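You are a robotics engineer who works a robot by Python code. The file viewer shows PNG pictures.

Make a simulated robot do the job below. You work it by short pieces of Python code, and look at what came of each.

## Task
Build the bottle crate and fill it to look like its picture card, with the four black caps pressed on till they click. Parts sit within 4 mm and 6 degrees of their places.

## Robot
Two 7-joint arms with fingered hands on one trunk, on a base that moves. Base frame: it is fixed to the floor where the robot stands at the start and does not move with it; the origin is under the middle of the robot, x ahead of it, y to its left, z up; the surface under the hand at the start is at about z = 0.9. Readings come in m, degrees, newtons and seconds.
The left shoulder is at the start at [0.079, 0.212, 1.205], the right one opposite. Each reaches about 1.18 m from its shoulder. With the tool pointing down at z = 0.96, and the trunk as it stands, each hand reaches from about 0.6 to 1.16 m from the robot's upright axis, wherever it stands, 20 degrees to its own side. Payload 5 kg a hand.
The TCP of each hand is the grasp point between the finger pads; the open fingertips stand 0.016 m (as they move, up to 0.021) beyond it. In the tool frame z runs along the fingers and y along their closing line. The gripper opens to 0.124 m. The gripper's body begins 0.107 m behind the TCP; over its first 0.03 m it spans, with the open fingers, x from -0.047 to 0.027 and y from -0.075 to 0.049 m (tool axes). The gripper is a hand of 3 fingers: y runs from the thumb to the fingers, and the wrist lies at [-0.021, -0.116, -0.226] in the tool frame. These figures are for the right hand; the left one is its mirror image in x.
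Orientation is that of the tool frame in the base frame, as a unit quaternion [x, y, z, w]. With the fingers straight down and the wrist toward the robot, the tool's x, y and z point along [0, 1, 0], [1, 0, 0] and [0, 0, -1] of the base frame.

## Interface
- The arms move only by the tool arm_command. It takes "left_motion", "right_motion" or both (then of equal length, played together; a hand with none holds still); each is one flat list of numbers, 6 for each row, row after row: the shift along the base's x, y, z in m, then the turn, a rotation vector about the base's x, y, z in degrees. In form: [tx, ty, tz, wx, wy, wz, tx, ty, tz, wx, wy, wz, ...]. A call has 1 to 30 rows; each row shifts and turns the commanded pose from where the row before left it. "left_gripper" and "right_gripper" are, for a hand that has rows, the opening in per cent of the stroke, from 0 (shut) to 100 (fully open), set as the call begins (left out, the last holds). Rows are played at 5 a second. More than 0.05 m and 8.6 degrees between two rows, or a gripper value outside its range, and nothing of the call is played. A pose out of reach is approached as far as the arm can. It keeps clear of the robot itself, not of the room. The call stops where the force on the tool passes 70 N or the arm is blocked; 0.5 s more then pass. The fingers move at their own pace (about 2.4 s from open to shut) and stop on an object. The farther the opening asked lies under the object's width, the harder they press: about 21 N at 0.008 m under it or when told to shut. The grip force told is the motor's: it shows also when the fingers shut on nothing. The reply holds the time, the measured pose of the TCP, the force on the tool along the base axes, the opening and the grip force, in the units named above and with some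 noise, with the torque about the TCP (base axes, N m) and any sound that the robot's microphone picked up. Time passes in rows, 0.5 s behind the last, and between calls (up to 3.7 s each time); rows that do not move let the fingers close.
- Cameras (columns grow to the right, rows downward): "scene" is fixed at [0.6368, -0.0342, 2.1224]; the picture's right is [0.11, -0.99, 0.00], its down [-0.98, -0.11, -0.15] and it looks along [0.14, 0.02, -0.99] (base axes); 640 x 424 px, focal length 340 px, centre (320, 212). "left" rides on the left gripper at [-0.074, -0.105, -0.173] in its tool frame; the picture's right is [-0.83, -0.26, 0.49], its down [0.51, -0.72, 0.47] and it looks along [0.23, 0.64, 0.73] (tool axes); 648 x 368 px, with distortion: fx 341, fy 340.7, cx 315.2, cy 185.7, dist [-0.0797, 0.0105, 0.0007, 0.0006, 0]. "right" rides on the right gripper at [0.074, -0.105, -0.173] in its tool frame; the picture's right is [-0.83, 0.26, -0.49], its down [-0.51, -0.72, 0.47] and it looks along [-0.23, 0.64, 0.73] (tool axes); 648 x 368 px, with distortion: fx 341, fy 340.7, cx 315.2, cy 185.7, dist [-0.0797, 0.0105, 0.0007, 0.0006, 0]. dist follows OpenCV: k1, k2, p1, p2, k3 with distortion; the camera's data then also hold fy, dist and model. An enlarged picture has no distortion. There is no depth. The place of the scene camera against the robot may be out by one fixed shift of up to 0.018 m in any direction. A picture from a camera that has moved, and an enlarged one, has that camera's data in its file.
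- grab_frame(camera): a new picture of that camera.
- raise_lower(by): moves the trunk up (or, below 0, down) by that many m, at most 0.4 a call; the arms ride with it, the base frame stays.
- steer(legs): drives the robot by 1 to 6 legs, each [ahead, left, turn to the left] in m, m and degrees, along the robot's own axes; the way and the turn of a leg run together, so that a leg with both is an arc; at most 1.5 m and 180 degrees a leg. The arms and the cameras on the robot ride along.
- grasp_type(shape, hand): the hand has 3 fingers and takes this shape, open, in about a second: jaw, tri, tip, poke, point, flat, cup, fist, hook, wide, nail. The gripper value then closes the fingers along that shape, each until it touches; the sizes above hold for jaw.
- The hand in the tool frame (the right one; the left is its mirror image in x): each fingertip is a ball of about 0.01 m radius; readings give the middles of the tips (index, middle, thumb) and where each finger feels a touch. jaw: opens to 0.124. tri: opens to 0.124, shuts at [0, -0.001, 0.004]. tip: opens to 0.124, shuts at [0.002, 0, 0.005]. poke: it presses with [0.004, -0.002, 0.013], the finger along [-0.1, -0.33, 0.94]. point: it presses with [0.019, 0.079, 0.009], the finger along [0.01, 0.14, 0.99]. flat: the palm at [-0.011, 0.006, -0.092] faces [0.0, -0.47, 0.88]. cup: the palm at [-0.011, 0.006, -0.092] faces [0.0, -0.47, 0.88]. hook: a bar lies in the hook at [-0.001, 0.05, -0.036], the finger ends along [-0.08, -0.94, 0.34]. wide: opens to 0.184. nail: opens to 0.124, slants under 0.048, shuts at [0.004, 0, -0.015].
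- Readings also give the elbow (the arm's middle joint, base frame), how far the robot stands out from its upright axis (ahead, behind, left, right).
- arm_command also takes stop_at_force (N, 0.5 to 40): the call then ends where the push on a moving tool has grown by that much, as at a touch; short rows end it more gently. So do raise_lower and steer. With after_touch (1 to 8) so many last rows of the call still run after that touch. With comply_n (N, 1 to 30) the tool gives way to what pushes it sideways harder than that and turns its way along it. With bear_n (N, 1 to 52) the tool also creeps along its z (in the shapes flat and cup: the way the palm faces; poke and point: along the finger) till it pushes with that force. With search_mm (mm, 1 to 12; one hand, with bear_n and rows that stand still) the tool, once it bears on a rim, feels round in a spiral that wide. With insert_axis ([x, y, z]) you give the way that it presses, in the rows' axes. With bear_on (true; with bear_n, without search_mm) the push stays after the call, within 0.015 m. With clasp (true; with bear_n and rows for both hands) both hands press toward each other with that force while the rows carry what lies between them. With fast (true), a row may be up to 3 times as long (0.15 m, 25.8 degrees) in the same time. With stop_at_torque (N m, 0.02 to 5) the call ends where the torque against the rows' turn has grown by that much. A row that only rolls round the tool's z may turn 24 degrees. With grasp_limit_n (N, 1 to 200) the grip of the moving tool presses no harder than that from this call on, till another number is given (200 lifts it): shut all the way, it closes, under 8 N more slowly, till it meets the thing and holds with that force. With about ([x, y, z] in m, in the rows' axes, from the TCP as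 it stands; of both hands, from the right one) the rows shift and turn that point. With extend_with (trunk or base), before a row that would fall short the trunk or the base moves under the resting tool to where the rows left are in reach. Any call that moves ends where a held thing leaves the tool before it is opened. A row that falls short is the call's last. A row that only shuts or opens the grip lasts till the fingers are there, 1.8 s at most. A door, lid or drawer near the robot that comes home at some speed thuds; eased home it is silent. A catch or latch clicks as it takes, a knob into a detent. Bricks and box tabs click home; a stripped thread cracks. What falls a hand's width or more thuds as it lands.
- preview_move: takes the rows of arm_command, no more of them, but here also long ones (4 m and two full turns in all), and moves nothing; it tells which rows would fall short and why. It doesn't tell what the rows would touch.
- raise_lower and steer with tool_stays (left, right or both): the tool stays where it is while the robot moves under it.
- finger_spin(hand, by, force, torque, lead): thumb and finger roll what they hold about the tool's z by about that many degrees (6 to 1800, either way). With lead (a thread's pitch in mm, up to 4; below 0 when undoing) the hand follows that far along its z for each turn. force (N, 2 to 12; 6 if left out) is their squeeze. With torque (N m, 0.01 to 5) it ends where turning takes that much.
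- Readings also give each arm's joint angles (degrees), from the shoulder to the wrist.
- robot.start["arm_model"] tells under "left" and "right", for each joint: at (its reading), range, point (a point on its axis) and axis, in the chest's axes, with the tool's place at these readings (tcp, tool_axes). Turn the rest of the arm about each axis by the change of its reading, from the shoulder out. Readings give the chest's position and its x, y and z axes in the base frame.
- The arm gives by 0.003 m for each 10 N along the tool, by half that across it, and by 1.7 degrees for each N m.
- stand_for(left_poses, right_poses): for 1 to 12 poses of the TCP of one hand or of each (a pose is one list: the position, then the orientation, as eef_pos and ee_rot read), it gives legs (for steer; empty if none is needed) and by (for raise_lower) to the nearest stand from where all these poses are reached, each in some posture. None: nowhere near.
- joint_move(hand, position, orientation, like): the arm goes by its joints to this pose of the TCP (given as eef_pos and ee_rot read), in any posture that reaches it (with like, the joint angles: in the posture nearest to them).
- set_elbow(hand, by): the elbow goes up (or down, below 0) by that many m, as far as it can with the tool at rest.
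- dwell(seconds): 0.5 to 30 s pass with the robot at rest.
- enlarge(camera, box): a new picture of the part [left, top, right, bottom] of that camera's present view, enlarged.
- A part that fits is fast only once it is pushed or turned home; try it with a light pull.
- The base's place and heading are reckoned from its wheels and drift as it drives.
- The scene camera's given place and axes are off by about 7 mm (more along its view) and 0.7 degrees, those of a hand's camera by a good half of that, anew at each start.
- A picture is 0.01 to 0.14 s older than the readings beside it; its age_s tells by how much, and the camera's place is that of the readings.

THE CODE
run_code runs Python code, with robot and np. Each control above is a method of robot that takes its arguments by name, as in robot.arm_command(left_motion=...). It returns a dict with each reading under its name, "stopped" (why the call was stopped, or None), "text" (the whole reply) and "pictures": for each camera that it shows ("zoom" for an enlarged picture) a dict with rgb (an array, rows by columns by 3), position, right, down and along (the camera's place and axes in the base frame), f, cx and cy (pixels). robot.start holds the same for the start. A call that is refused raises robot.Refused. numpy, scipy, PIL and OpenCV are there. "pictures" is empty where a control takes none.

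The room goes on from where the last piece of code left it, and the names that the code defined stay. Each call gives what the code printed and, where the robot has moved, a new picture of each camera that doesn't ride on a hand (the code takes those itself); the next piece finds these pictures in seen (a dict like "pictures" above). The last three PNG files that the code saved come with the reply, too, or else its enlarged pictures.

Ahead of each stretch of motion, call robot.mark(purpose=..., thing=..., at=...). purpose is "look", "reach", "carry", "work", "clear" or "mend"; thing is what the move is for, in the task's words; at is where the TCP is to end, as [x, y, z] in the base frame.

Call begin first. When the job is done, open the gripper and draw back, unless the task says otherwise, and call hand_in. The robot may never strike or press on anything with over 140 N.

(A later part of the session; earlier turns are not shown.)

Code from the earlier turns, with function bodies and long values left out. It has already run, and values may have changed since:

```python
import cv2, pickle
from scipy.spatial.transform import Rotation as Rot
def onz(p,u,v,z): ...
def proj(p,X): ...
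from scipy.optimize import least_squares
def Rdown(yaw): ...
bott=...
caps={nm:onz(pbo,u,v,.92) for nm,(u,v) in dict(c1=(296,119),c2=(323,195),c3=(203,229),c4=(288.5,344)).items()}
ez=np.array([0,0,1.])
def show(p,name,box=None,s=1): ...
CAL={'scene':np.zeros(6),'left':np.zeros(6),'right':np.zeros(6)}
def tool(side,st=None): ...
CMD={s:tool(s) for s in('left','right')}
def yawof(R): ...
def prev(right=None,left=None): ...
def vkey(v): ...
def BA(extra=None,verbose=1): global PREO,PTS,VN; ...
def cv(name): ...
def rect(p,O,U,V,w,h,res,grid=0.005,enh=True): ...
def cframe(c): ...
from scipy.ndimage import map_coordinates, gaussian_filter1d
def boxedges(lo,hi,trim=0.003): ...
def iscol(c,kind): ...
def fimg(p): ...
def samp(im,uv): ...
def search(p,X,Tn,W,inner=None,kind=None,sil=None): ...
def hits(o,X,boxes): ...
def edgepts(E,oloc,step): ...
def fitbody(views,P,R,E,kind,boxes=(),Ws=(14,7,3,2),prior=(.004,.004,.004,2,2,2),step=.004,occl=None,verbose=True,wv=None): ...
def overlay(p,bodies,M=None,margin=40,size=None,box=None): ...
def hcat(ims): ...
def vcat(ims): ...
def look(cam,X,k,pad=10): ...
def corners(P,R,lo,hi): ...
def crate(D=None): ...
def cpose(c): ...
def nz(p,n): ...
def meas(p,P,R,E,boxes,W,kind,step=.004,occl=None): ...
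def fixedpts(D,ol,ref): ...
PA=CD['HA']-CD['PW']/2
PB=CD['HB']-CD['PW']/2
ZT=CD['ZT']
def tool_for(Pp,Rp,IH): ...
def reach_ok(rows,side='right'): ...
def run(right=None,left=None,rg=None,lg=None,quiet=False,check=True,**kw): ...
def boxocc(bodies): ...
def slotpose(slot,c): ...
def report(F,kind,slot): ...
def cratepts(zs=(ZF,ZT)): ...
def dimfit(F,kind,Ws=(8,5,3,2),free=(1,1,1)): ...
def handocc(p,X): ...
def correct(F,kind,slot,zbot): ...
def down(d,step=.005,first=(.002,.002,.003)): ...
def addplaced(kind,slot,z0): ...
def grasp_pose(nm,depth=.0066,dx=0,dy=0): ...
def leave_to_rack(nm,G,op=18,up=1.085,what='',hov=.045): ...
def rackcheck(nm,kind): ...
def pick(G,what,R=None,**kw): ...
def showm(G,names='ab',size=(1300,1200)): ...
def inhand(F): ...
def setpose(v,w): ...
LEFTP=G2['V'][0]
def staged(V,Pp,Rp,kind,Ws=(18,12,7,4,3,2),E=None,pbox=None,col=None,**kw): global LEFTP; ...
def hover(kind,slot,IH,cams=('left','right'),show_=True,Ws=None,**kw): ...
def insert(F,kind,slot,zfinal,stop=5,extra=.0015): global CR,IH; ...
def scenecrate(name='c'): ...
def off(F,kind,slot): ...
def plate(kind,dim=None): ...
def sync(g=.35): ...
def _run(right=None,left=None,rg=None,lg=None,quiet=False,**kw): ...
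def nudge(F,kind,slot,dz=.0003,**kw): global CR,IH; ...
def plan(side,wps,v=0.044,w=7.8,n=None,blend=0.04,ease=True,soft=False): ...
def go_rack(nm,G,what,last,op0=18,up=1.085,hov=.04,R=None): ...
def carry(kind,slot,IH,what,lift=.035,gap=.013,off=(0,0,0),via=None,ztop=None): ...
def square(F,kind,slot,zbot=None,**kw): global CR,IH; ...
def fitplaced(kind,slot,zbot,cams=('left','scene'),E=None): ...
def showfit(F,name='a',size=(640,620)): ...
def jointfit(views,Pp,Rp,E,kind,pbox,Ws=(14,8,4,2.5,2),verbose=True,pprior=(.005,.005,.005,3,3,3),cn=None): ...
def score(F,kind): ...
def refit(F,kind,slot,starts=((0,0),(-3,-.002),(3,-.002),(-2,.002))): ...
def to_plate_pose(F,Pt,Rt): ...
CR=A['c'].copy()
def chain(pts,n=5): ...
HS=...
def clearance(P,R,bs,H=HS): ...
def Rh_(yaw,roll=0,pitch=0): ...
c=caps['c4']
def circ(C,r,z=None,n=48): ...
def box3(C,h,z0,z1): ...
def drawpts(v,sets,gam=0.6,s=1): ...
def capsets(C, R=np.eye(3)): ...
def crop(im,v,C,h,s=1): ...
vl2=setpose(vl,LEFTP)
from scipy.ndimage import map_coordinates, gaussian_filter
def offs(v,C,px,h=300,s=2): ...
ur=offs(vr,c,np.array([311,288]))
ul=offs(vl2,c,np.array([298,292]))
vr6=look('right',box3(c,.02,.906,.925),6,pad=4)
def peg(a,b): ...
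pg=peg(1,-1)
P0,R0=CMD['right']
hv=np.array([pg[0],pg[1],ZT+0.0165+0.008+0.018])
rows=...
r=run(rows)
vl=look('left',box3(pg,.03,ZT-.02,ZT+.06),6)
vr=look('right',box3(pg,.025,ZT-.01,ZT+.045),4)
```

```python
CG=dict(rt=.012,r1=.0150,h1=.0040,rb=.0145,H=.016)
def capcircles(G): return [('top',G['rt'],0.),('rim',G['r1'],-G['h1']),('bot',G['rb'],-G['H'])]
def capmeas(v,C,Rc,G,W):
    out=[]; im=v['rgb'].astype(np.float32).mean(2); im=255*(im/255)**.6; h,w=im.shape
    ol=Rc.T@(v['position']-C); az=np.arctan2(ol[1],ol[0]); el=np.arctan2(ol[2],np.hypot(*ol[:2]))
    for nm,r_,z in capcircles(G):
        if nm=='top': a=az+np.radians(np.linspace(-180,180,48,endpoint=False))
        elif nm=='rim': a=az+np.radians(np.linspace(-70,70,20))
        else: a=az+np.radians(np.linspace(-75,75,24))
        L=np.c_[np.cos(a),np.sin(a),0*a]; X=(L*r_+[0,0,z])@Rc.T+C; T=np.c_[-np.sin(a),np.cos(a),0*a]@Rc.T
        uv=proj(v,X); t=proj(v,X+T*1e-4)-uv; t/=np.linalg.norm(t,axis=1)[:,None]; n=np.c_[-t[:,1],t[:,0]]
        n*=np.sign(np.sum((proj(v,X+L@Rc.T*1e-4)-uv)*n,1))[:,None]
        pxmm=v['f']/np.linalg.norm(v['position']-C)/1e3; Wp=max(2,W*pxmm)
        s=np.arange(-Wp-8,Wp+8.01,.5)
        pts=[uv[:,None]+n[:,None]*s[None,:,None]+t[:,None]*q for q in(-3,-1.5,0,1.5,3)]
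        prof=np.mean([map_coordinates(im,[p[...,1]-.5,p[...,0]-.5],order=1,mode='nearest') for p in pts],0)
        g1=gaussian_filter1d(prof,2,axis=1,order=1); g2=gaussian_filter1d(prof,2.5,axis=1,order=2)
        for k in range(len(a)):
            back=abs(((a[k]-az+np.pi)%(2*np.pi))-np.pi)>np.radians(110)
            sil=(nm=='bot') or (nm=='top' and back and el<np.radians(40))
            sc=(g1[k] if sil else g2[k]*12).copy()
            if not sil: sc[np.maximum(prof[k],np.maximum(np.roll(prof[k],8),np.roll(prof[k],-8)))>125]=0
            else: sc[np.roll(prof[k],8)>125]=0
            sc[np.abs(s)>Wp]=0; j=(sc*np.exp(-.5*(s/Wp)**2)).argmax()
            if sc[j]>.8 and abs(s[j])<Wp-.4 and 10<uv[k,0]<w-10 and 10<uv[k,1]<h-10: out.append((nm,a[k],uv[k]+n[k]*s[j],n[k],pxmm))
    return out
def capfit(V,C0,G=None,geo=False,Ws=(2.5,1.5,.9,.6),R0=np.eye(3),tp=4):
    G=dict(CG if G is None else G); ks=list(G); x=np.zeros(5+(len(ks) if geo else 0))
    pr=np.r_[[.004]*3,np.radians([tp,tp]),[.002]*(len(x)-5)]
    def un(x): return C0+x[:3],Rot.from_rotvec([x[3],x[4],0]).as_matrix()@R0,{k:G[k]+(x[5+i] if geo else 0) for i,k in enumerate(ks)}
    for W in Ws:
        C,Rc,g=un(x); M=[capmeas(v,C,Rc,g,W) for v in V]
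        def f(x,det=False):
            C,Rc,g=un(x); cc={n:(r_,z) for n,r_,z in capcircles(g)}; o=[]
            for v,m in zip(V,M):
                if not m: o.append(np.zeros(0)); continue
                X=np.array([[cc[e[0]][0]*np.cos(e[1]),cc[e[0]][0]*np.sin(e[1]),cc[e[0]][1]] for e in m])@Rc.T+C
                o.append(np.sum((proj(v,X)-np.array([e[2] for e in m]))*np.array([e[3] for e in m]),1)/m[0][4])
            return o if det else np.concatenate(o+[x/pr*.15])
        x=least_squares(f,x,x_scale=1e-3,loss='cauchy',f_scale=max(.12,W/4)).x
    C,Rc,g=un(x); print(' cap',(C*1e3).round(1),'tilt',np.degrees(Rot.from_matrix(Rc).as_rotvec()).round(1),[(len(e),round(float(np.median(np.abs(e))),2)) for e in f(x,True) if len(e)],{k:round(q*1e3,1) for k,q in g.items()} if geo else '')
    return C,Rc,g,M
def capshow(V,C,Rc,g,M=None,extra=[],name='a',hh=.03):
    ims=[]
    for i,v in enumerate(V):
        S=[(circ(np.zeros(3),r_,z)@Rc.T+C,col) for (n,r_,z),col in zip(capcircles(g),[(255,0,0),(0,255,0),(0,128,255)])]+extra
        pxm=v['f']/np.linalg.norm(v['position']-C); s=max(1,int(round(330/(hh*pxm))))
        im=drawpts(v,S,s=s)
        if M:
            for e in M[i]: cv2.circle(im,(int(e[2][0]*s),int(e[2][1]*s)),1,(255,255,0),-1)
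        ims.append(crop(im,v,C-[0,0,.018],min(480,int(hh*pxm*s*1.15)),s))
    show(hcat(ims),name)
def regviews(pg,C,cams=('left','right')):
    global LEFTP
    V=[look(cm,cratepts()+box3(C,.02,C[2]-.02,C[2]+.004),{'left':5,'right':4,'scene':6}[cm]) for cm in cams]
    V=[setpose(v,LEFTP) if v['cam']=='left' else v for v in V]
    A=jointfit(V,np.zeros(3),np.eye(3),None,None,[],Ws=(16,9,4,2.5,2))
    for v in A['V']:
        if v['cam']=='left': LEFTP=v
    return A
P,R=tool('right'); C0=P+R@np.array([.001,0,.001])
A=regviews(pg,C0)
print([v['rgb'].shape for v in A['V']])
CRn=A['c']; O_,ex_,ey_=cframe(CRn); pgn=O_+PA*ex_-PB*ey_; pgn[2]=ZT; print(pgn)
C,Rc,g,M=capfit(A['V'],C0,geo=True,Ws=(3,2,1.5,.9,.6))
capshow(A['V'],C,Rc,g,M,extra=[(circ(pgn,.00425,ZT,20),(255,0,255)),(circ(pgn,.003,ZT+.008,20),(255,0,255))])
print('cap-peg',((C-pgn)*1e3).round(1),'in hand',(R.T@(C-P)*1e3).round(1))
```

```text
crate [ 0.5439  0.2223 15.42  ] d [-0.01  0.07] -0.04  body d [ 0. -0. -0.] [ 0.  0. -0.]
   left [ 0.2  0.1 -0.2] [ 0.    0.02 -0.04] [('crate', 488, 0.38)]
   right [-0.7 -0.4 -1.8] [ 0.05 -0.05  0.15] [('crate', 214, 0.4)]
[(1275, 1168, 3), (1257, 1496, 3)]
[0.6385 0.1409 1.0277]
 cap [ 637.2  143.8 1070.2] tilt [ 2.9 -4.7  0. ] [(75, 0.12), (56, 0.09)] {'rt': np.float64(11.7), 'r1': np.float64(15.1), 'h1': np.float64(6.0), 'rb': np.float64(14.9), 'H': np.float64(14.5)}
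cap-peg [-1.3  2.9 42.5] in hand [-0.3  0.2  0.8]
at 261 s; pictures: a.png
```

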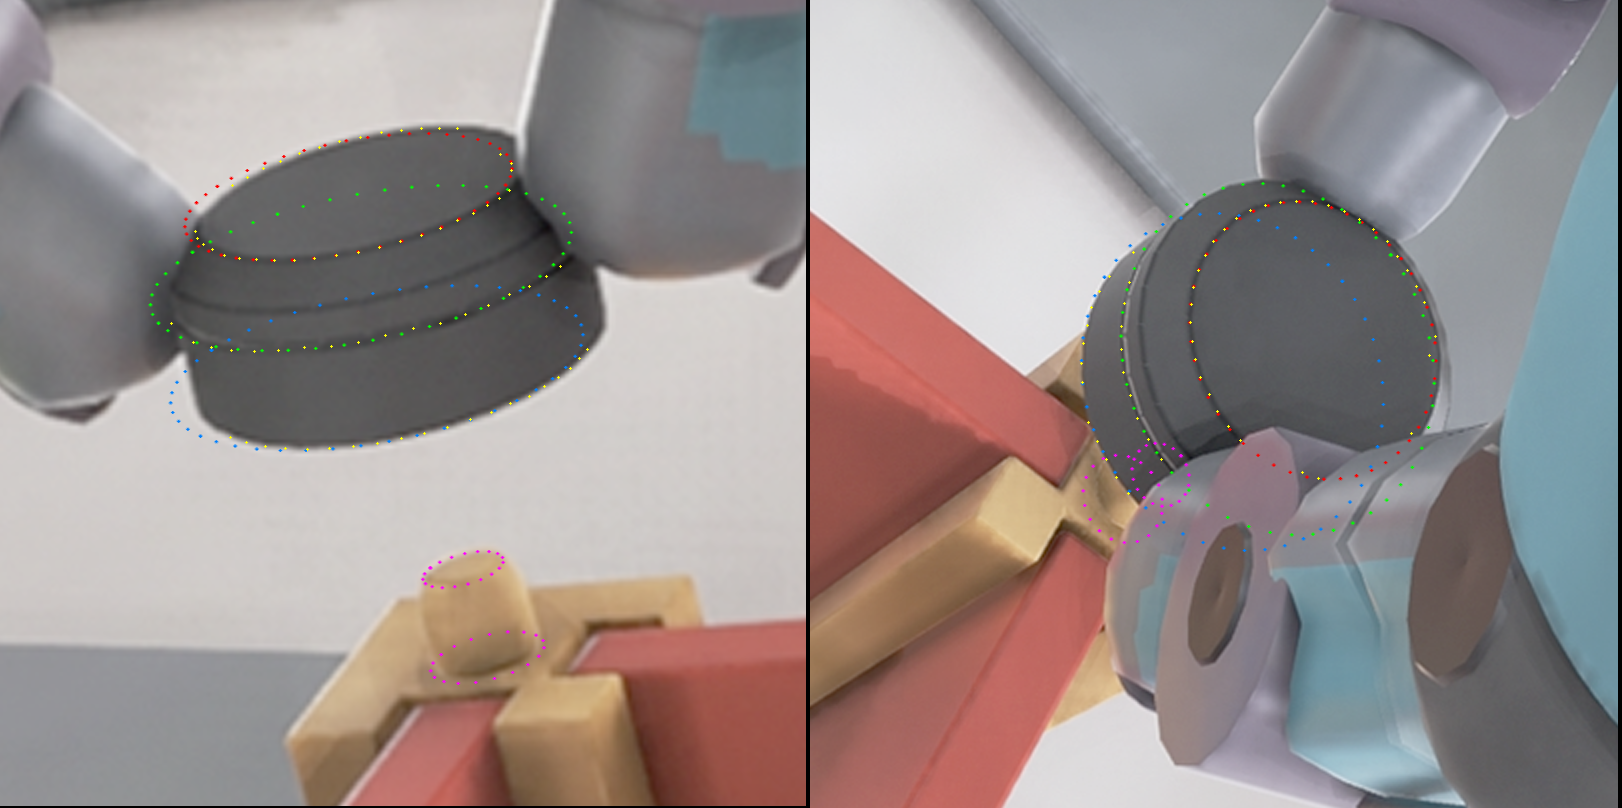

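```python
CG=dict(rt=.0118,r1=.0150,h1=.0060,rb=.0149,H=.0148)
def capmeas(v,C,Rc,G,W):
    out=[]; im=v['rgb'].astype(np.float32).mean(2); im=255*(im/255)**.6; h,w=im.shape
    ol=Rc.T@(v['position']-C); az=np.arctan2(ol[1],ol[0]); el=np.arctan2(ol[2],np.hypot(*ol[:2])); da=np.arccos(G['rb']/np.hypot(*ol[:2]))
    sets=[('top',az+np.radians(np.linspace(-180,180,48,endpoint=False)),None),('rim',az+np.radians(np.linspace(-70,70,20)),None),('bot',az+np.radians(np.linspace(-85,85,28)),None),
          ('side',np.repeat([az-da,az+da],6),np.tile(np.linspace(.55,.95,6),2))]
    cc={n:(r_,z) for n,r_,z in capcircles(G)}
    for nm,a,fr in sets:
        L=np.c_[np.cos(a),np.sin(a),0*a]
        if nm=='side': Xl=L*G['rb']+np.outer(-fr*G['H'],ez); T=np.tile(Rc[:,2],(len(a),1))
        else: Xl=L*cc[nm][0]+[0,0,cc[nm][1]]; T=np.c_[-np.sin(a),np.cos(a),0*a]@Rc.T; fr=np.zeros(len(a))
        X=Xl@Rc.T+C
        uv=proj(v,X); t=proj(v,X+T*1e-4)-uv; t/=np.linalg.norm(t,axis=1)[:,None]; n=np.c_[-t[:,1],t[:,0]]
        n*=np.sign(np.sum((proj(v,X+L@Rc.T*1e-4)-uv)*n,1))[:,None]
        pxmm=v['f']/np.linalg.norm(v['position']-C)/1e3; Wp=max(2,W*pxmm)
        s=np.arange(-Wp-8,Wp+8.01,.5)
        pts=[uv[:,None]+n[:,None]*s[None,:,None]+t[:,None]*q for q in(-2,-1,0,1,2)]
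        prof=np.mean([map_coordinates(im,[p[...,1]-.5,p[...,0]-.5],order=1,mode='nearest') for p in pts],0)
        g1=gaussian_filter1d(prof,2,axis=1,order=1); g2=gaussian_filter1d(prof,2.5,axis=1,order=2)
        for k in range(len(a)):
            dd=abs(((a[k]-az+np.pi)%(2*np.pi))-np.pi); back=dd>np.radians(115)
            if nm=='top' and el<np.radians(40) and np.radians(75)<dd<=np.radians(115): continue
            sil=(nm in('bot','side')) or (nm=='top' and back and el<np.radians(40))
            sc=(g1[k] if sil else g2[k]*12).copy()
            if not sil: sc[np.maximum(prof[k],np.maximum(np.roll(prof[k],8),np.roll(prof[k],-8)))>125]=0
            else: sc[np.roll(prof[k],8)>125]=0
            sc[np.abs(s)>Wp]=0; j=(sc*np.exp(-.5*(s/Wp)**2)).argmax()
            if sc[j]>(2 if sil else .8) and abs(s[j])<Wp-.4 and 10<uv[k,0]<w-10 and 10<uv[k,1]<h-10: out.append((nm,a[k],uv[k]+n[k]*s[j],n[k],pxmm,fr[k]))
    return out
def capfit(V,C0,G=None,geo=False,Ws=(2.5,1.8,1.2,.9,.6),R0=np.eye(3),tp=3):
    G=dict(CG if G is None else G); ks=list(G); x=np.zeros(5+(len(ks) if geo else 0))
    pr=np.r_[[.004]*3,np.radians([tp,tp]),[.001]*(len(x)-5)]
    def un(x): return C0+x[:3],Rot.from_rotvec([x[3],x[4],0]).as_matrix()@R0,{k:G[k]+(x[5+i] if geo else 0) for i,k in enumerate(ks)}
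    for W in Ws:
        C,Rc,g=un(x); M=[capmeas(v,C,Rc,g,W) for v in V]
        def f(x,det=False):
            C,Rc,g=un(x); cc={n:(r_,z) for n,r_,z in capcircles(g)}; o=[]
            for v,m in zip(V,M):
                if not m: o.append(np.zeros(0)); continue
                rz=np.array([cc[e[0]] if e[0]!='side' else (g['rb'],-e[5]*g['H']) for e in m]); a=np.array([e[1] for e in m])
                X=np.c_[rz[:,0]*np.cos(a),rz[:,0]*np.sin(a),rz[:,1]]@Rc.T+C
                o.append(np.sum((proj(v,X)-np.array([e[2] for e in m]))*np.array([e[3] for e in m]),1)/m[0][4])
            return o if det else np.concatenate(o+[x/pr*(.15 if W<1.3 else 1.5)])
        x=least_squares(f,x,x_scale=1e-3,loss='cauchy',f_scale=max(.12,W/3)).x
    C,Rc,g=un(x); print(' cap',(C*1e3).round(1),'tilt',np.degrees(Rot.from_matrix(Rc).as_rotvec()).round(1),[(len(e),round(float(np.median(np.abs(e))),2)) for e in f(x,True) if len(e)],{k:round(float(q*1e3),1) for k,q in g.items()} if geo else '')
    return C,Rc,g,M
C,Rc,g,M=capfit(A['V'],C0,geo=True)
capshow(A['V'],C,Rc,g,M,extra=[(circ(pgn,.00425,ZT,20),(255,0,255)),(circ(pgn,.003,ZT+.008,20),(255,0,255))])
print('cap-peg',((C-pgn)*1e3).round(1),'bottom',((C-Rc[:,2]*g['H']-pgn)*1e3).round(1),'in hand',(R.T@(C-P)*1e3).round(1))
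```

```text
cap [ 636.5  143.  1070. ] tilt [ 2.4 -2.   0. ] [(96, 0.07), (55, 0.29)] {'rt': 12.4, 'r1': 15.0, 'h1': 6.3, 'rb': 14.7, 'H': 14.7}
cap-peg [-2.   2.1 42.3] bottom [-1.5  2.7 27.7] in hand [-0.7 -0.8  1. ]
at 261 s; pictures: a.png
```

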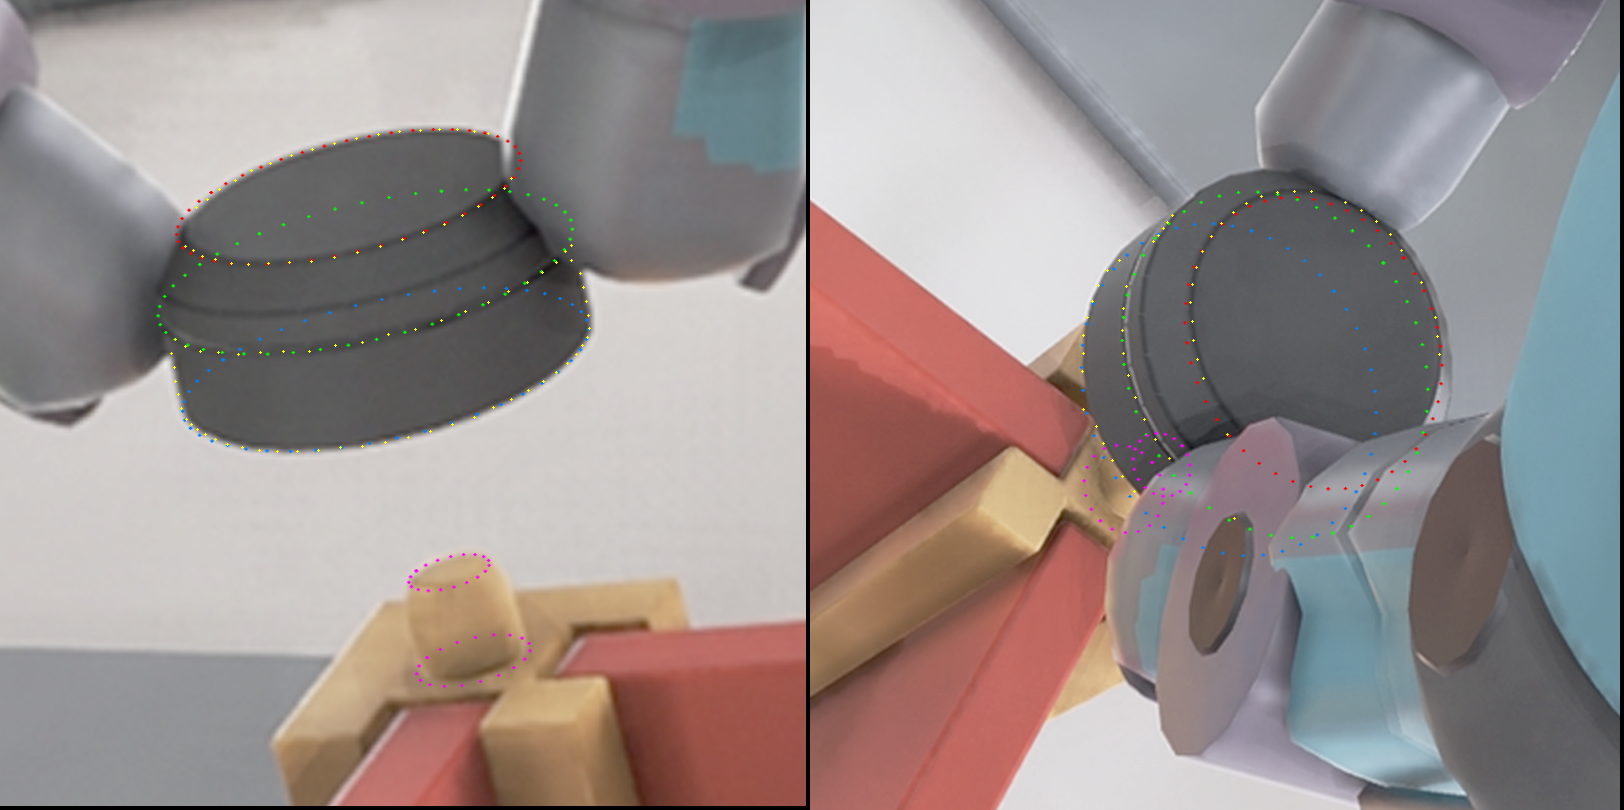

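```python
def tcp_from_cam():
    out=[]
    for i in range(3):
        g=robot.grab_frame(camera='right')['pictures']['right']
        out.append(np.array(g['position']))
    return np.array(out)
print(tcp_from_cam())
Pc_,Rc_=CMD['right']; print(Pc_+Rc_@np.array([0.074,-0.105,-0.173]), P+R@np.array([0.074,-0.105,-0.173]))
print(CAL['right'])
```

```text
[[0.5122 0.1635 1.2463]
 [0.5122 0.1635 1.2463]
 [0.5122 0.1635 1.2463]]
[0.5118 0.1614 1.2432] [0.511  0.1643 1.2447]
[-0.0003  0.0021 -0.0007  0.0017 -0.0035  0.0014]
at 261 s; pictures: none, as the robot has not moved
```

```python
def capmove(dxyz,rv,n=4):
    """shift the cap's bottom centre by dxyz and turn by rv (deg) about it"""
    P0,R0=CMD['right']; B=P0+R0@np.array([0,0,.0157]); Rt=Rot.from_rotvec(np.radians(rv)).as_matrix()
    P1=B+dxyz+Rt@(P0-B); d=np.r_[P1-P0,rv]; wt=np.array([.35,.35,.2,.1]) if n==4 else np.full(n,1/n)
    return np.vstack([np.outer(wt,d),np.zeros((1,6))])
r=run(capmove(np.array([.0006,-.0012,-.016]),np.array([-1.8,1.7,0])))
def capcheck(a,b,name='a',R0=np.eye(3),off=np.array([0,0,.001])):
    P,R=tool('right'); C0=P+R@off; pg=peg(a,b)
    A=regviews(pg,C0); O_,ex_,ey_=cframe(A['c']); pgn=O_+a*PA*ex_+b*PB*ey_; pgn[2]=ZT
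    C,Rc,g,M=capfit(A['V'],C0,R0=R0)
    capshow(A['V'],C,Rc,g,M,extra=[(circ(pgn,.00425,ZT,20),(255,0,255)),(circ(pgn,.003,ZT+.008,20),(255,0,255))],name=name)
    B=C-Rc[:,2]*g['H']-pgn
    print('cap top-peg',((C-pgn)*1e3).round(1),'bottom',(B*1e3).round(1),'in hand',(R.T@(C-P)*1e3).round(1))
    return dict(A=A,C=C,Rc=Rc,B=B,pg=pgn,tilt=np.degrees(Rot.from_matrix(Rc).as_rotvec()))
CG=dict(rt=.0118,r1=.0150,h1=.0062,rb=.0147,H=.0147)
K=capcheck(1,-1)
```

```text
right t 262.2 pos [0.6408 0.1418 1.0541] err mm [ 1.2  1.6 -0.1] roterr [ 0.22  0.1  -0.17] F [0.1, -0.9, -0.4] T [0.0, -0.01, 0.02] w 0.0261 g 16.7 stopped None ["right joints allow a turn about the tool's z of: [280.0, -70.0]"]
 crate [ 0.5439  0.2223 15.4135] d [0.03 0.09] -0.04  body d [-0.  0.  0.] [ 0. -0. -0.]
   left [0.2 0.3 0. ] [-0. -0.  0.] [('crate', 484, 0.37)]
   right [-0.7 -1.1 -1. ] [ 0.08 -0.12  0.06] [('crate', 201, 0.45)]
 cap [ 639.   142.3 1053.6] tilt [-0.3 -0.9  0. ] [(92, 0.15), (57, 0.08)] 
cap top-peg [ 0.4  1.4 25.9] bottom [ 0.7  1.3 11.2] in hand [ 1.2 -1.4  0.5]
at 262 s; pictures: scene, a.png
```

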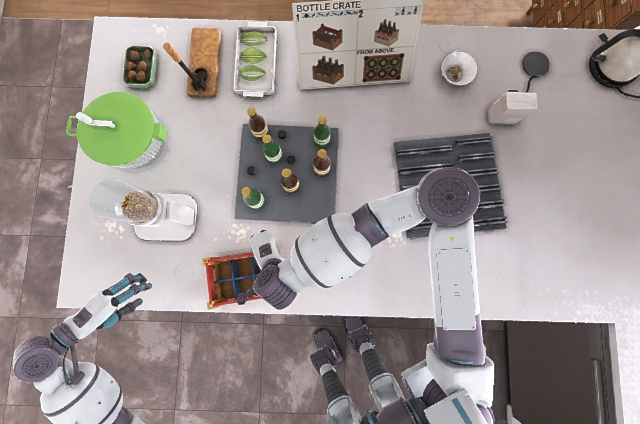

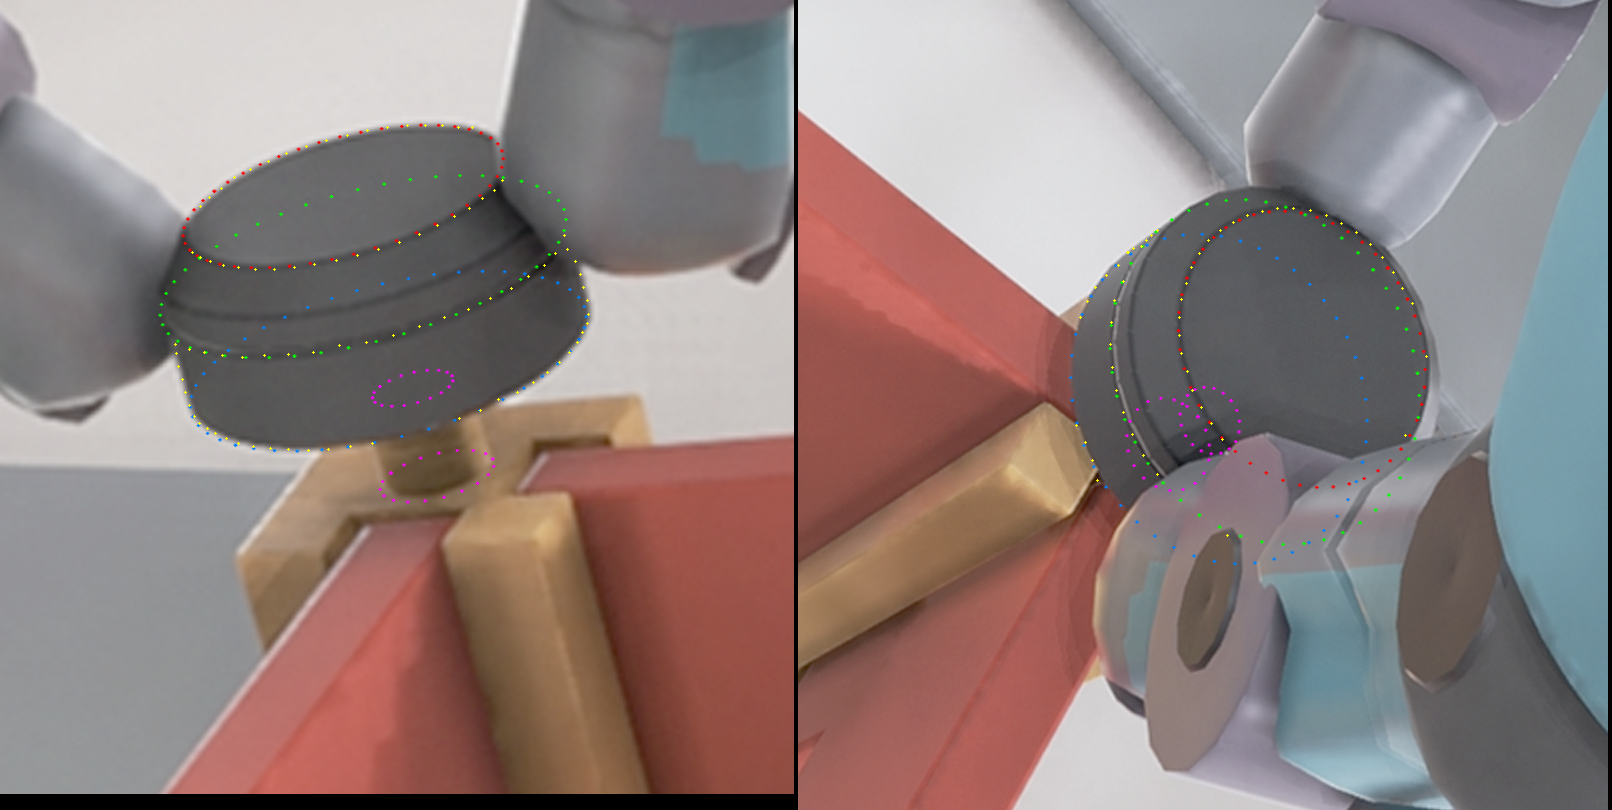

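```python
robot.mark(purpose='work',thing='black cap',at=[float(K['pg'][0]),float(K['pg'][1]),ZT+0.015])
rows=np.array([[-.0004,-.0008,-.001,0,0,0],[-.0002,-.0004,-.001,0,0,0]]+[[0,0,-.002,0,0,0]]*7)
r=run(rows,stop_at_force=7)
def touch(r): print([l for l in r['text'].split('\n') if 'touch' in l or 'ound' in l or 'click' in l or 'hear' in l])
touch(r)
K=capcheck(1,-1)
```

```text
right t 264.8 pos [0.6396 0.14   1.045 ] err mm [0.6 1.  0.5] roterr [ 0.28  0.19 -0.18] F [0.4, 0.3, 1.6] T [0.01, 0.01, -0.02] w 0.0261 g 18.1 stopped stopped in row 9 (right hand): the force on the tool changed by as much as was asked; the commanded pose now lies on the row's line, as far along as the tool got ["right joints allow a turn about the tool's z of: [280.0, -70.0]", "stopped in row 9 (right hand): the force on the tool changed by as much as was asked; the commanded pose now lies on the row's line, as far along as the tool got"]
['right_touch: [[0.0016, 0.0147, 0.005], -, [0.0012, -0.0144, 0.0068]]']
 crate [ 0.5441  0.2224 15.3651] d [0.15 0.19] -0.09  body d [ 0. -0.  0.] [-0. -0.  0.]
   left [ 0.2  0.2 -0.1] [-0.01 -0.03 -0.05] [('crate', 464, 0.39)]
   right [-1.  -0.8 -0.7] [0.02 0.02 0.22] [('crate', 205, 0.46)]
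 cap [ 639.   140.3 1043.7] tilt [-0.3 -0.6  0. ] [(81, 0.06), (36, 0.33)] 
cap top-peg [ 0.4 -0.7 16. ] bottom [ 0.5 -0.7  1.3] in hand [ 0.6 -0.4  1.3]
at 265 s; pictures: scene, a.png
```

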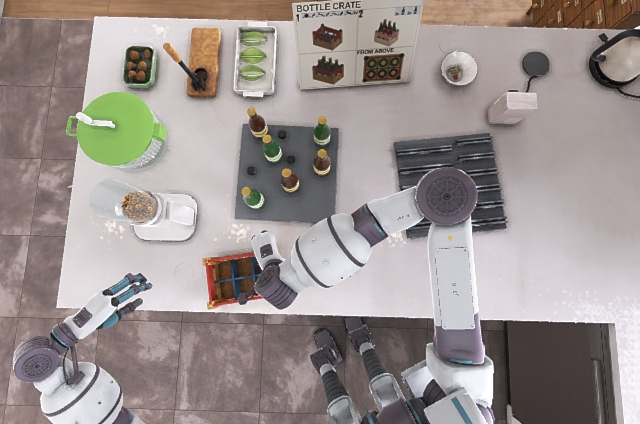

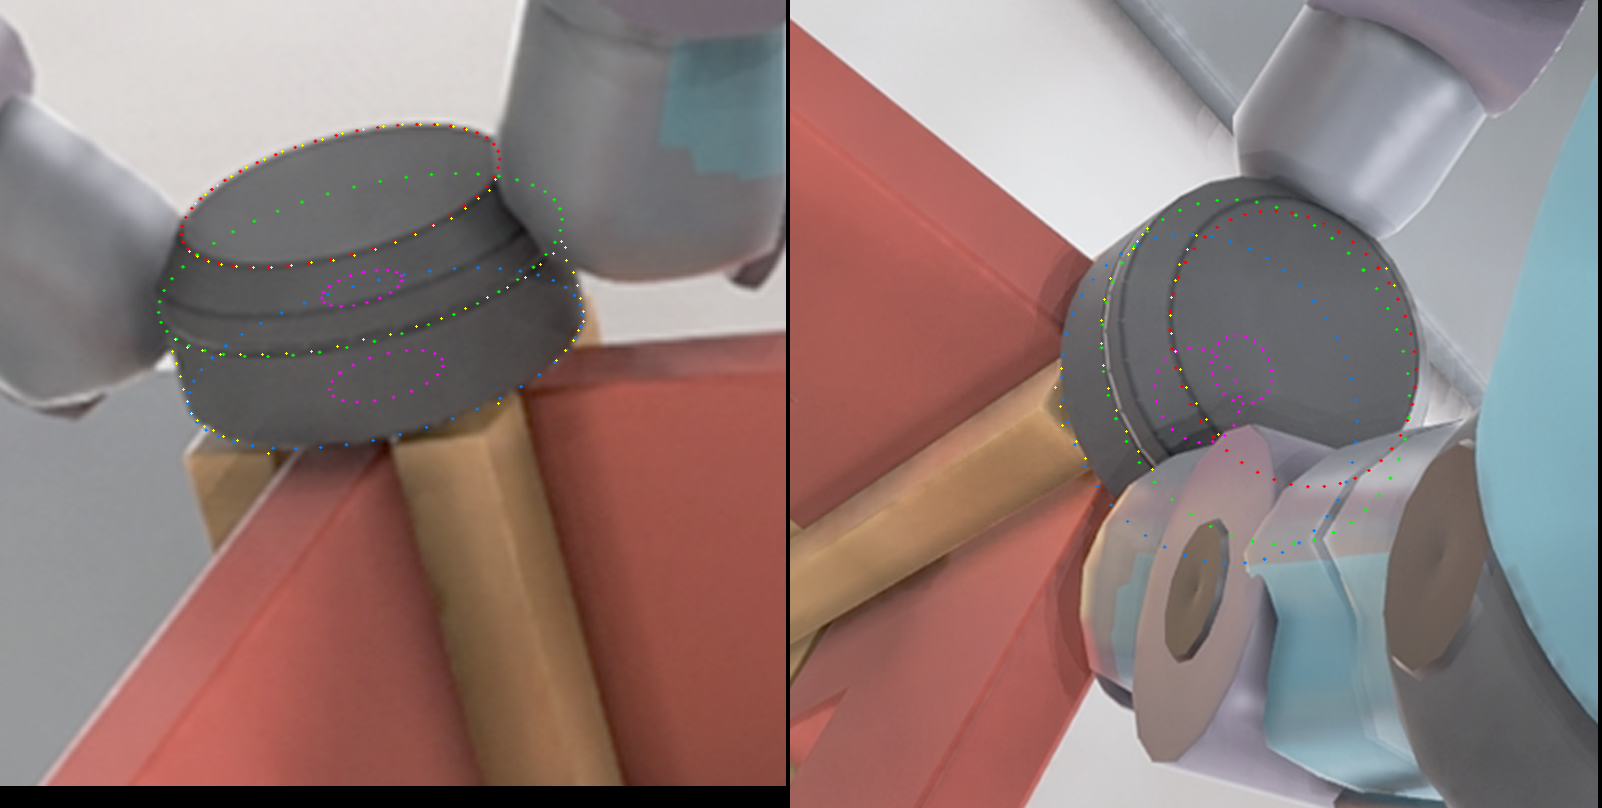

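```python
rows=np.array([[0,0,-.0015,0,0,0]]*7)
r=run(rows,stop_at_force=20)
print(r['text'][-900:])
K=capcheck(1,-1)
```

```text
right t 266.6 pos [0.6393 0.1409 1.0414] err mm [0.3 1.9 7.4] roterr [ 0.28  0.19 -0.33] F [2.4, -1.3, 19.1] T [0.03, -0.02, -0.01] w 0.0265 g 17.7 stopped None ["right joints allow a turn about the tool's z of: [280.0, -70.0]", 'heard: snap']
0.6, 6.9, 96.4, 111.2, -87.3, -41.1]
left_elbow: [0.0198, 0.3871, 1.0571]
right_eef_pos: [0.6393, 0.1409, 1.0414]
right_ee_rot: [0.532, 0.846, -0.02, -0.007]
right_force: [2.4, -1.3, 19.1]
right_torque: [0.03, -0.02, -0.01]
right_width: 0.0265
right_grip_force: 17.7
right_shape: tip
right_fingertips: [[0.0026, 0.0217, 0.0041], [-0.012, -0.0021, -0.0707], [-0.0005, -0.0221, 0.0034]]
right_touch: [[0.0011, 0.0146, 0.0047], -, [0.0016, -0.016, 0.0041]]
right_joint angles: [124.0, 25.3, -111.5, 124.9, -120.6, 82.1, -67.3]
right_elbow: [0.7945, -0.264, 1.4194]
right joints allow a turn about the tool's z of: [280.0, -70.0]
trunk travel left (down, up): [-0.503, 0.061]
robot x, y, heading: [0.179, -0.2105, 33.7]
stands out: [0.684, 0.26, 0.708, 0.47]
chest position: [0.2017, -0.1946, 1.3234]
chest axes: [[0.7852, 0.5264, -0.326], [-0.5568, 0.8307, 0.0003], [0.2709, 0.1813, 0.9454]]
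heard: snap
 crate [ 0.5441  0.2233 15.2759] d [0.25 1.08] -0.18  body d [-0.  0.  0.] [-0. -0.  0.]
   left [-0.1  0.3  0.1] [ 0.02 -0.01 -0.09] [('crate', 452, 0.36)]
   right [ 0.3 -1.7  0.3] [-0.01 -0.12  0.31] [('crate', 201, 0.54)]
 cap [ 639.9  140.4 1042.1] tilt [-0.3 -0.   0. ] [(76, 0.13), (27, 0.24)] 
cap top-peg [ 1.3 -1.3 14.4] bottom [ 1.3 -1.4 -0.3] in hand [-0.7  0.2 -0.7]
at 267 s; pictures: scene, a.png
```

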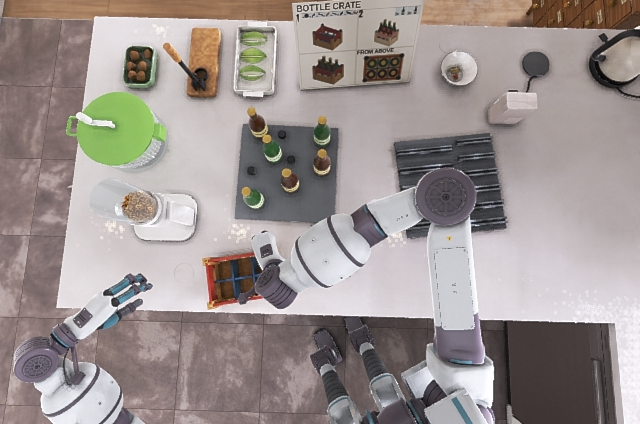

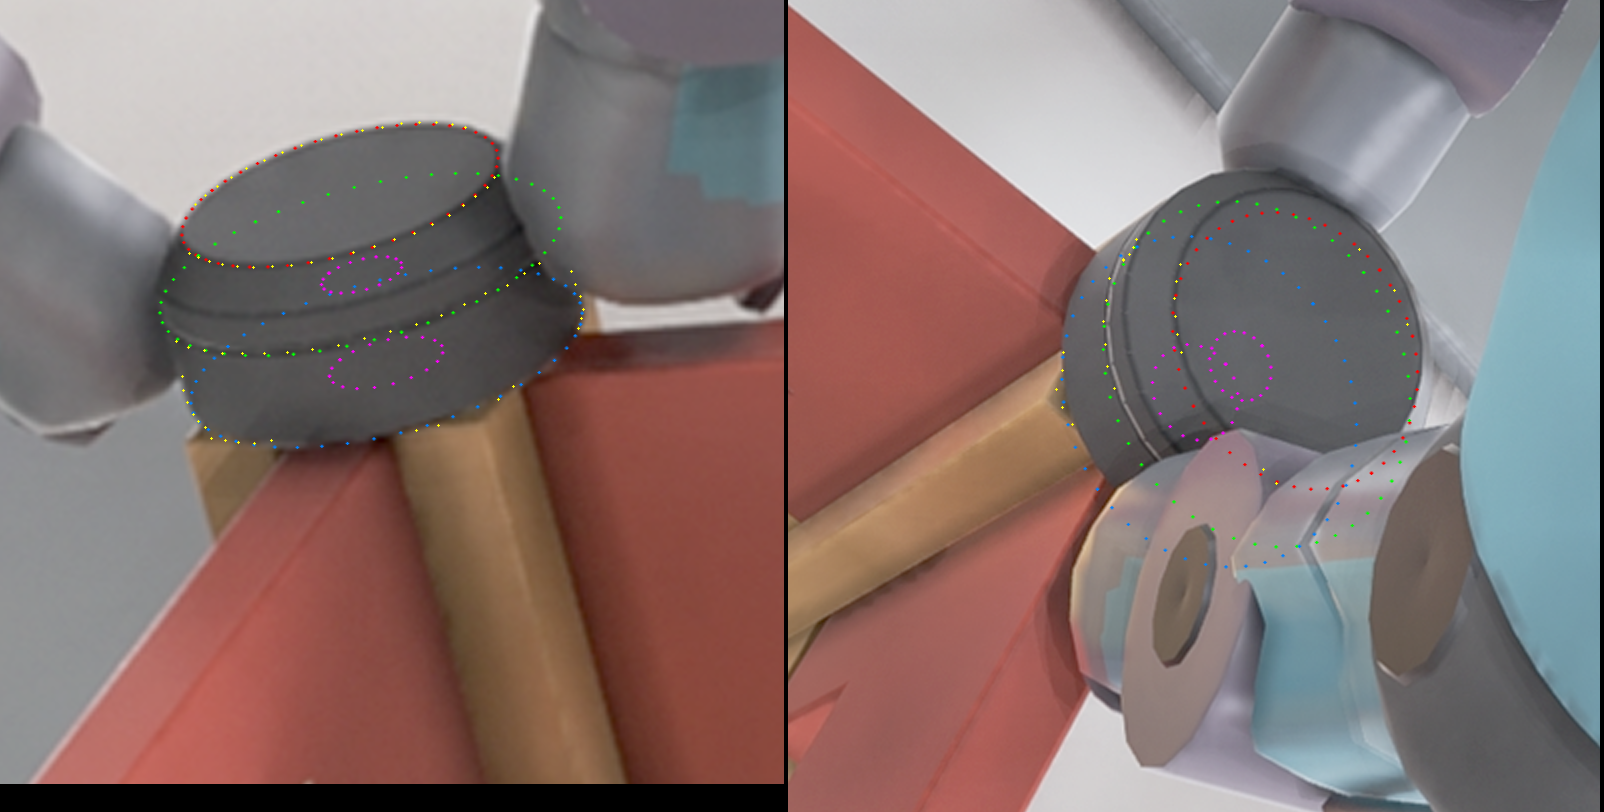

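```python
print(CMD['right'][0])
dz=1.0432-CMD['right'][0][2]
rows=np.zeros((5,6)); rows[:3,2]=dz*np.array([.5,.35,.15])
r=run(rows); touch(r)
K=capcheck(1,-1)
```

```text
[0.639 0.139 1.034]
right t 267.7 pos [0.6392 0.1415 1.0418] err mm [ 0.2  2.5 -1.4] roterr [ 0.18  0.25 -0.27] F [0.9, 0.4, 2.7] T [-0.01, 0.02, 0.0] w 0.0264 g 17.6 stopped None ["right joints allow a turn about the tool's z of: [280.0, -70.0]"]
['right_touch: [[0.0011, 0.015, 0.0056], -, [0.0007, -0.0138, 0.0052]]']
 crate [ 0.5435  0.2226 15.2192] d [-0.39  0.35] -0.24  body d [ 0. -0. -0.] [ 0. -0. -0.]
   left [0.2 0.3 0.4] [ 0.01 -0.02 -0.06] [('crate', 454, 0.36)]
   right [-0.8 -1.6  0.9] [-0.02 -0.04  0.3 ] [('crate', 202, 0.48)]
 cap [ 639.3  139.3 1042.1] tilt [-0.3 -0.1  0. ] [(78, 0.09), (33, 0.3)] 
cap top-peg [ 1.4 -1.5 14.4] bottom [ 1.5 -1.6 -0.3] in hand [-2.  -0.9 -0.2]
at 268 s; pictures: scene, a.png
```

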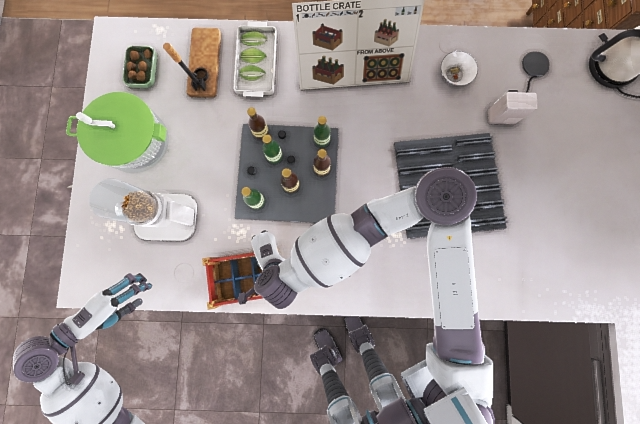

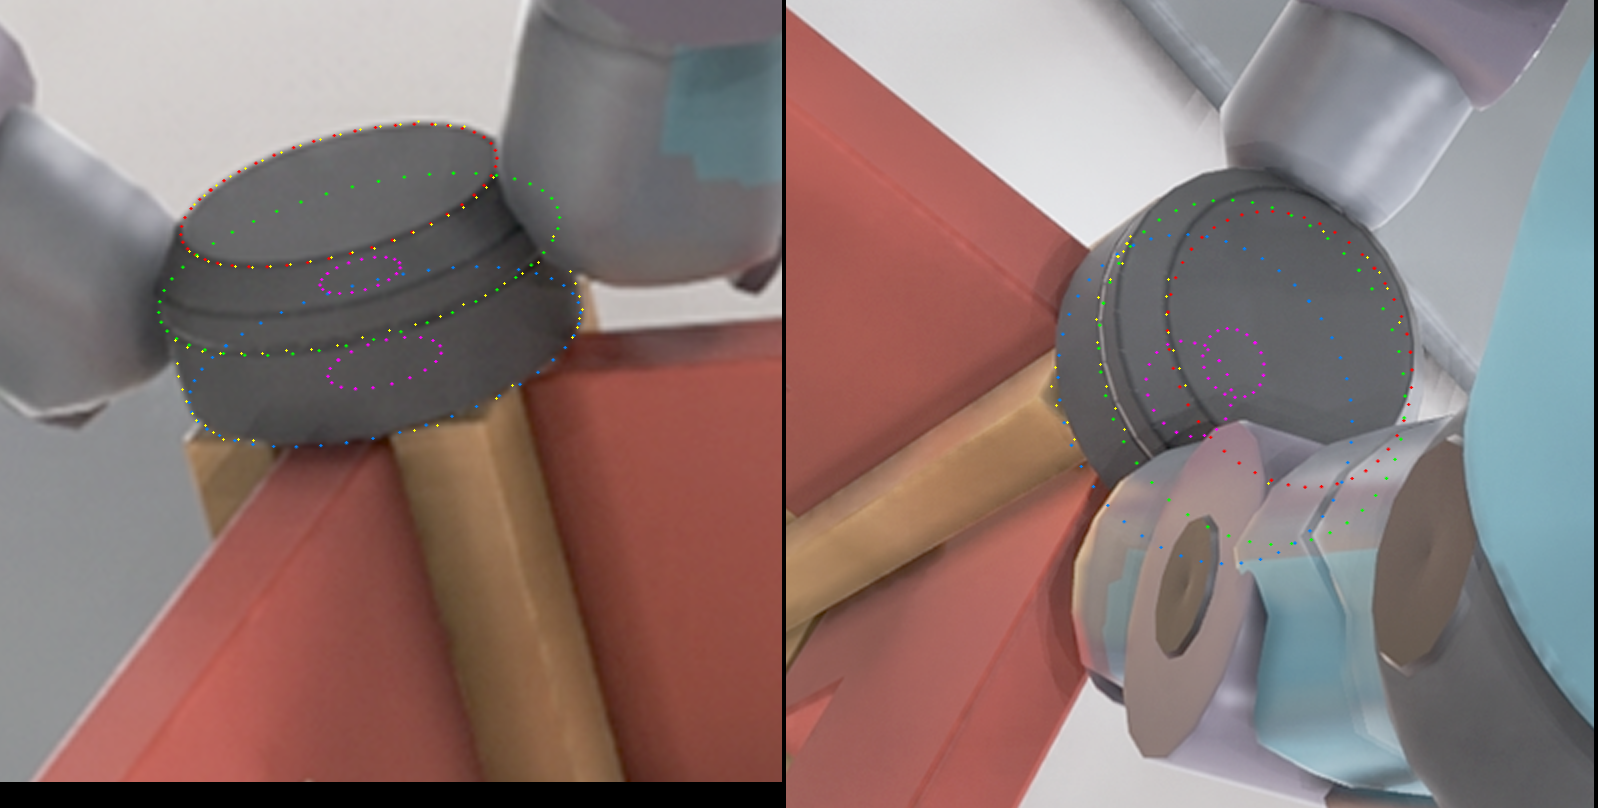

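```python
rows=np.zeros((4,6)); rows[:2,2]=.0013
r=run(rows); touch(r)
K=capcheck(1,-1)
ZG=0.9245
for nm in ['c3','c1']:
    c=caps[nm]
    for roll in ([0,-3,-6] if nm=='c3' else [0,3,6]):
        res=[(round(float(clearance(np.array([*c[:2],ZG]),Rh_(yaw,roll),bott)[0]*1e3),1),yaw,clearance(np.array([*c[:2],ZG]),Rh_(yaw,roll),bott)[1]) for yaw in (range(-48,-10,4) if nm=='c3' else range(24,50,4))]
        print(nm,roll,res)
print(HS[80:])
```

```text
right t 268.6 pos [0.6394 0.1413 1.044 ] err mm [ 0.4  2.3 -1.8] roterr [ 0.14  0.41 -0.27] F [-0.7, -0.3, -2.1] T [0.03, 0.03, -0.04] w 0.026 g 16.4 stopped None ["right joints allow a turn about the tool's z of: [280.0, -70.0]"]
['right_touch: [[0.0016, 0.0148, 0.005], -, [0.0011, -0.0144, 0.0051]]']
 crate [ 0.5432  0.2225 15.1683] d [-0.65  0.27] -0.29  body d [-0.  0.  0.] [-0.  0.  0.]
   left [ 0.3  0.3 -0.1] [-0.02  0.03 -0.05] [('crate', 456, 0.35)]
   right [-1.1 -1.5 -0.3] [ 0.04 -0.11  0.26] [('crate', 208, 0.49)]
 cap [ 639.   139.1 1042. ] tilt [-0.4 -0.   0. ] [(83, 0.03), (30, 0.25)] 
cap top-peg [ 1.5 -1.6 14.2] bottom [ 1.5 -1.7 -0.5] in hand [-1.8 -1.2  2.1]
c3 0 [(6.1, -48, 'g1'), (8.1, -44, 'g1'), (10.5, -40, 'g1'), (12.8, -36, 'g1'), (12.1, -32, 'g1'), (8.4, -28, 'g3'), (2.4, -24, 'g3'), (-3.4, -20, 'g3'), (-9.0, -16, 'g3'), (-14.2, -12, 'g3')]
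c3 -3 [(6.7, -48, 'g1'), (8.9, -44, 'g1'), (11.5, -40, 'g1'), (13.5, -36, 'g1'), (13.3, -32, 'g1'), (13.5, -28, 'g1'), (11.9, -24, 'g3'), (6.0, -20, 'g3'), (0.2, -16, 'g3'), (-5.4, -12, 'g3')]
c3 -6 [(7.4, -48, 'g1'), (9.9, -44, 'g1'), (12.7, -40, 'g1'), (14.2, -36, 'g1'), (14.3, -32, 'g1'), (14.3, -28, 'g1'), (14.8, -24, 'g1'), (15.4, -20, 'g3'), (9.4, -16, 'g3'), (3.6, -12, 'g3')]
c1 0 [(2.3, 24, 'g1'), (4.7, 28, 'g1'), (7.2, 32, 'g1'), (7.9, 36, 'b1'), (4.3, 40, 'b1'), (0.7, 44, 'b1'), (-2.8, 48, 'b1')]
c1 3 [(5.5, 24, 'g1'), (8.4, 28, 'g1'), (11.0, 32, 'g1'), (10.1, 36, 'b1'), (6.4, 40, 'b1'), (2.8, 44, 'b1'), (-0.7, 48, 'b1')]
c1 6 [(8.4, 24, 'g1'), (11.6, 28, 'g1'), (14.8, 32, 'g1'), (12.2, 36, 'b1'), (8.6, 40, 'b1'), (5.0, 44, 'b1'), (1.4, 48, 'b1')]
[[ 0.015  -0.09   -0.165   0.008 ]
 [ 0.0288 -0.0938 -0.1688  0.008 ]
 [ 0.0425 -0.0975 -0.1725  0.008 ]
 [ 0.0563 -0.1012 -0.1762  0.008 ]
 [ 0.07   -0.105  -0.18    0.008 ]
 [ 0.078  -0.11   -0.182   0.022 ]]
at 269 s; pictures: scene, a.png
```

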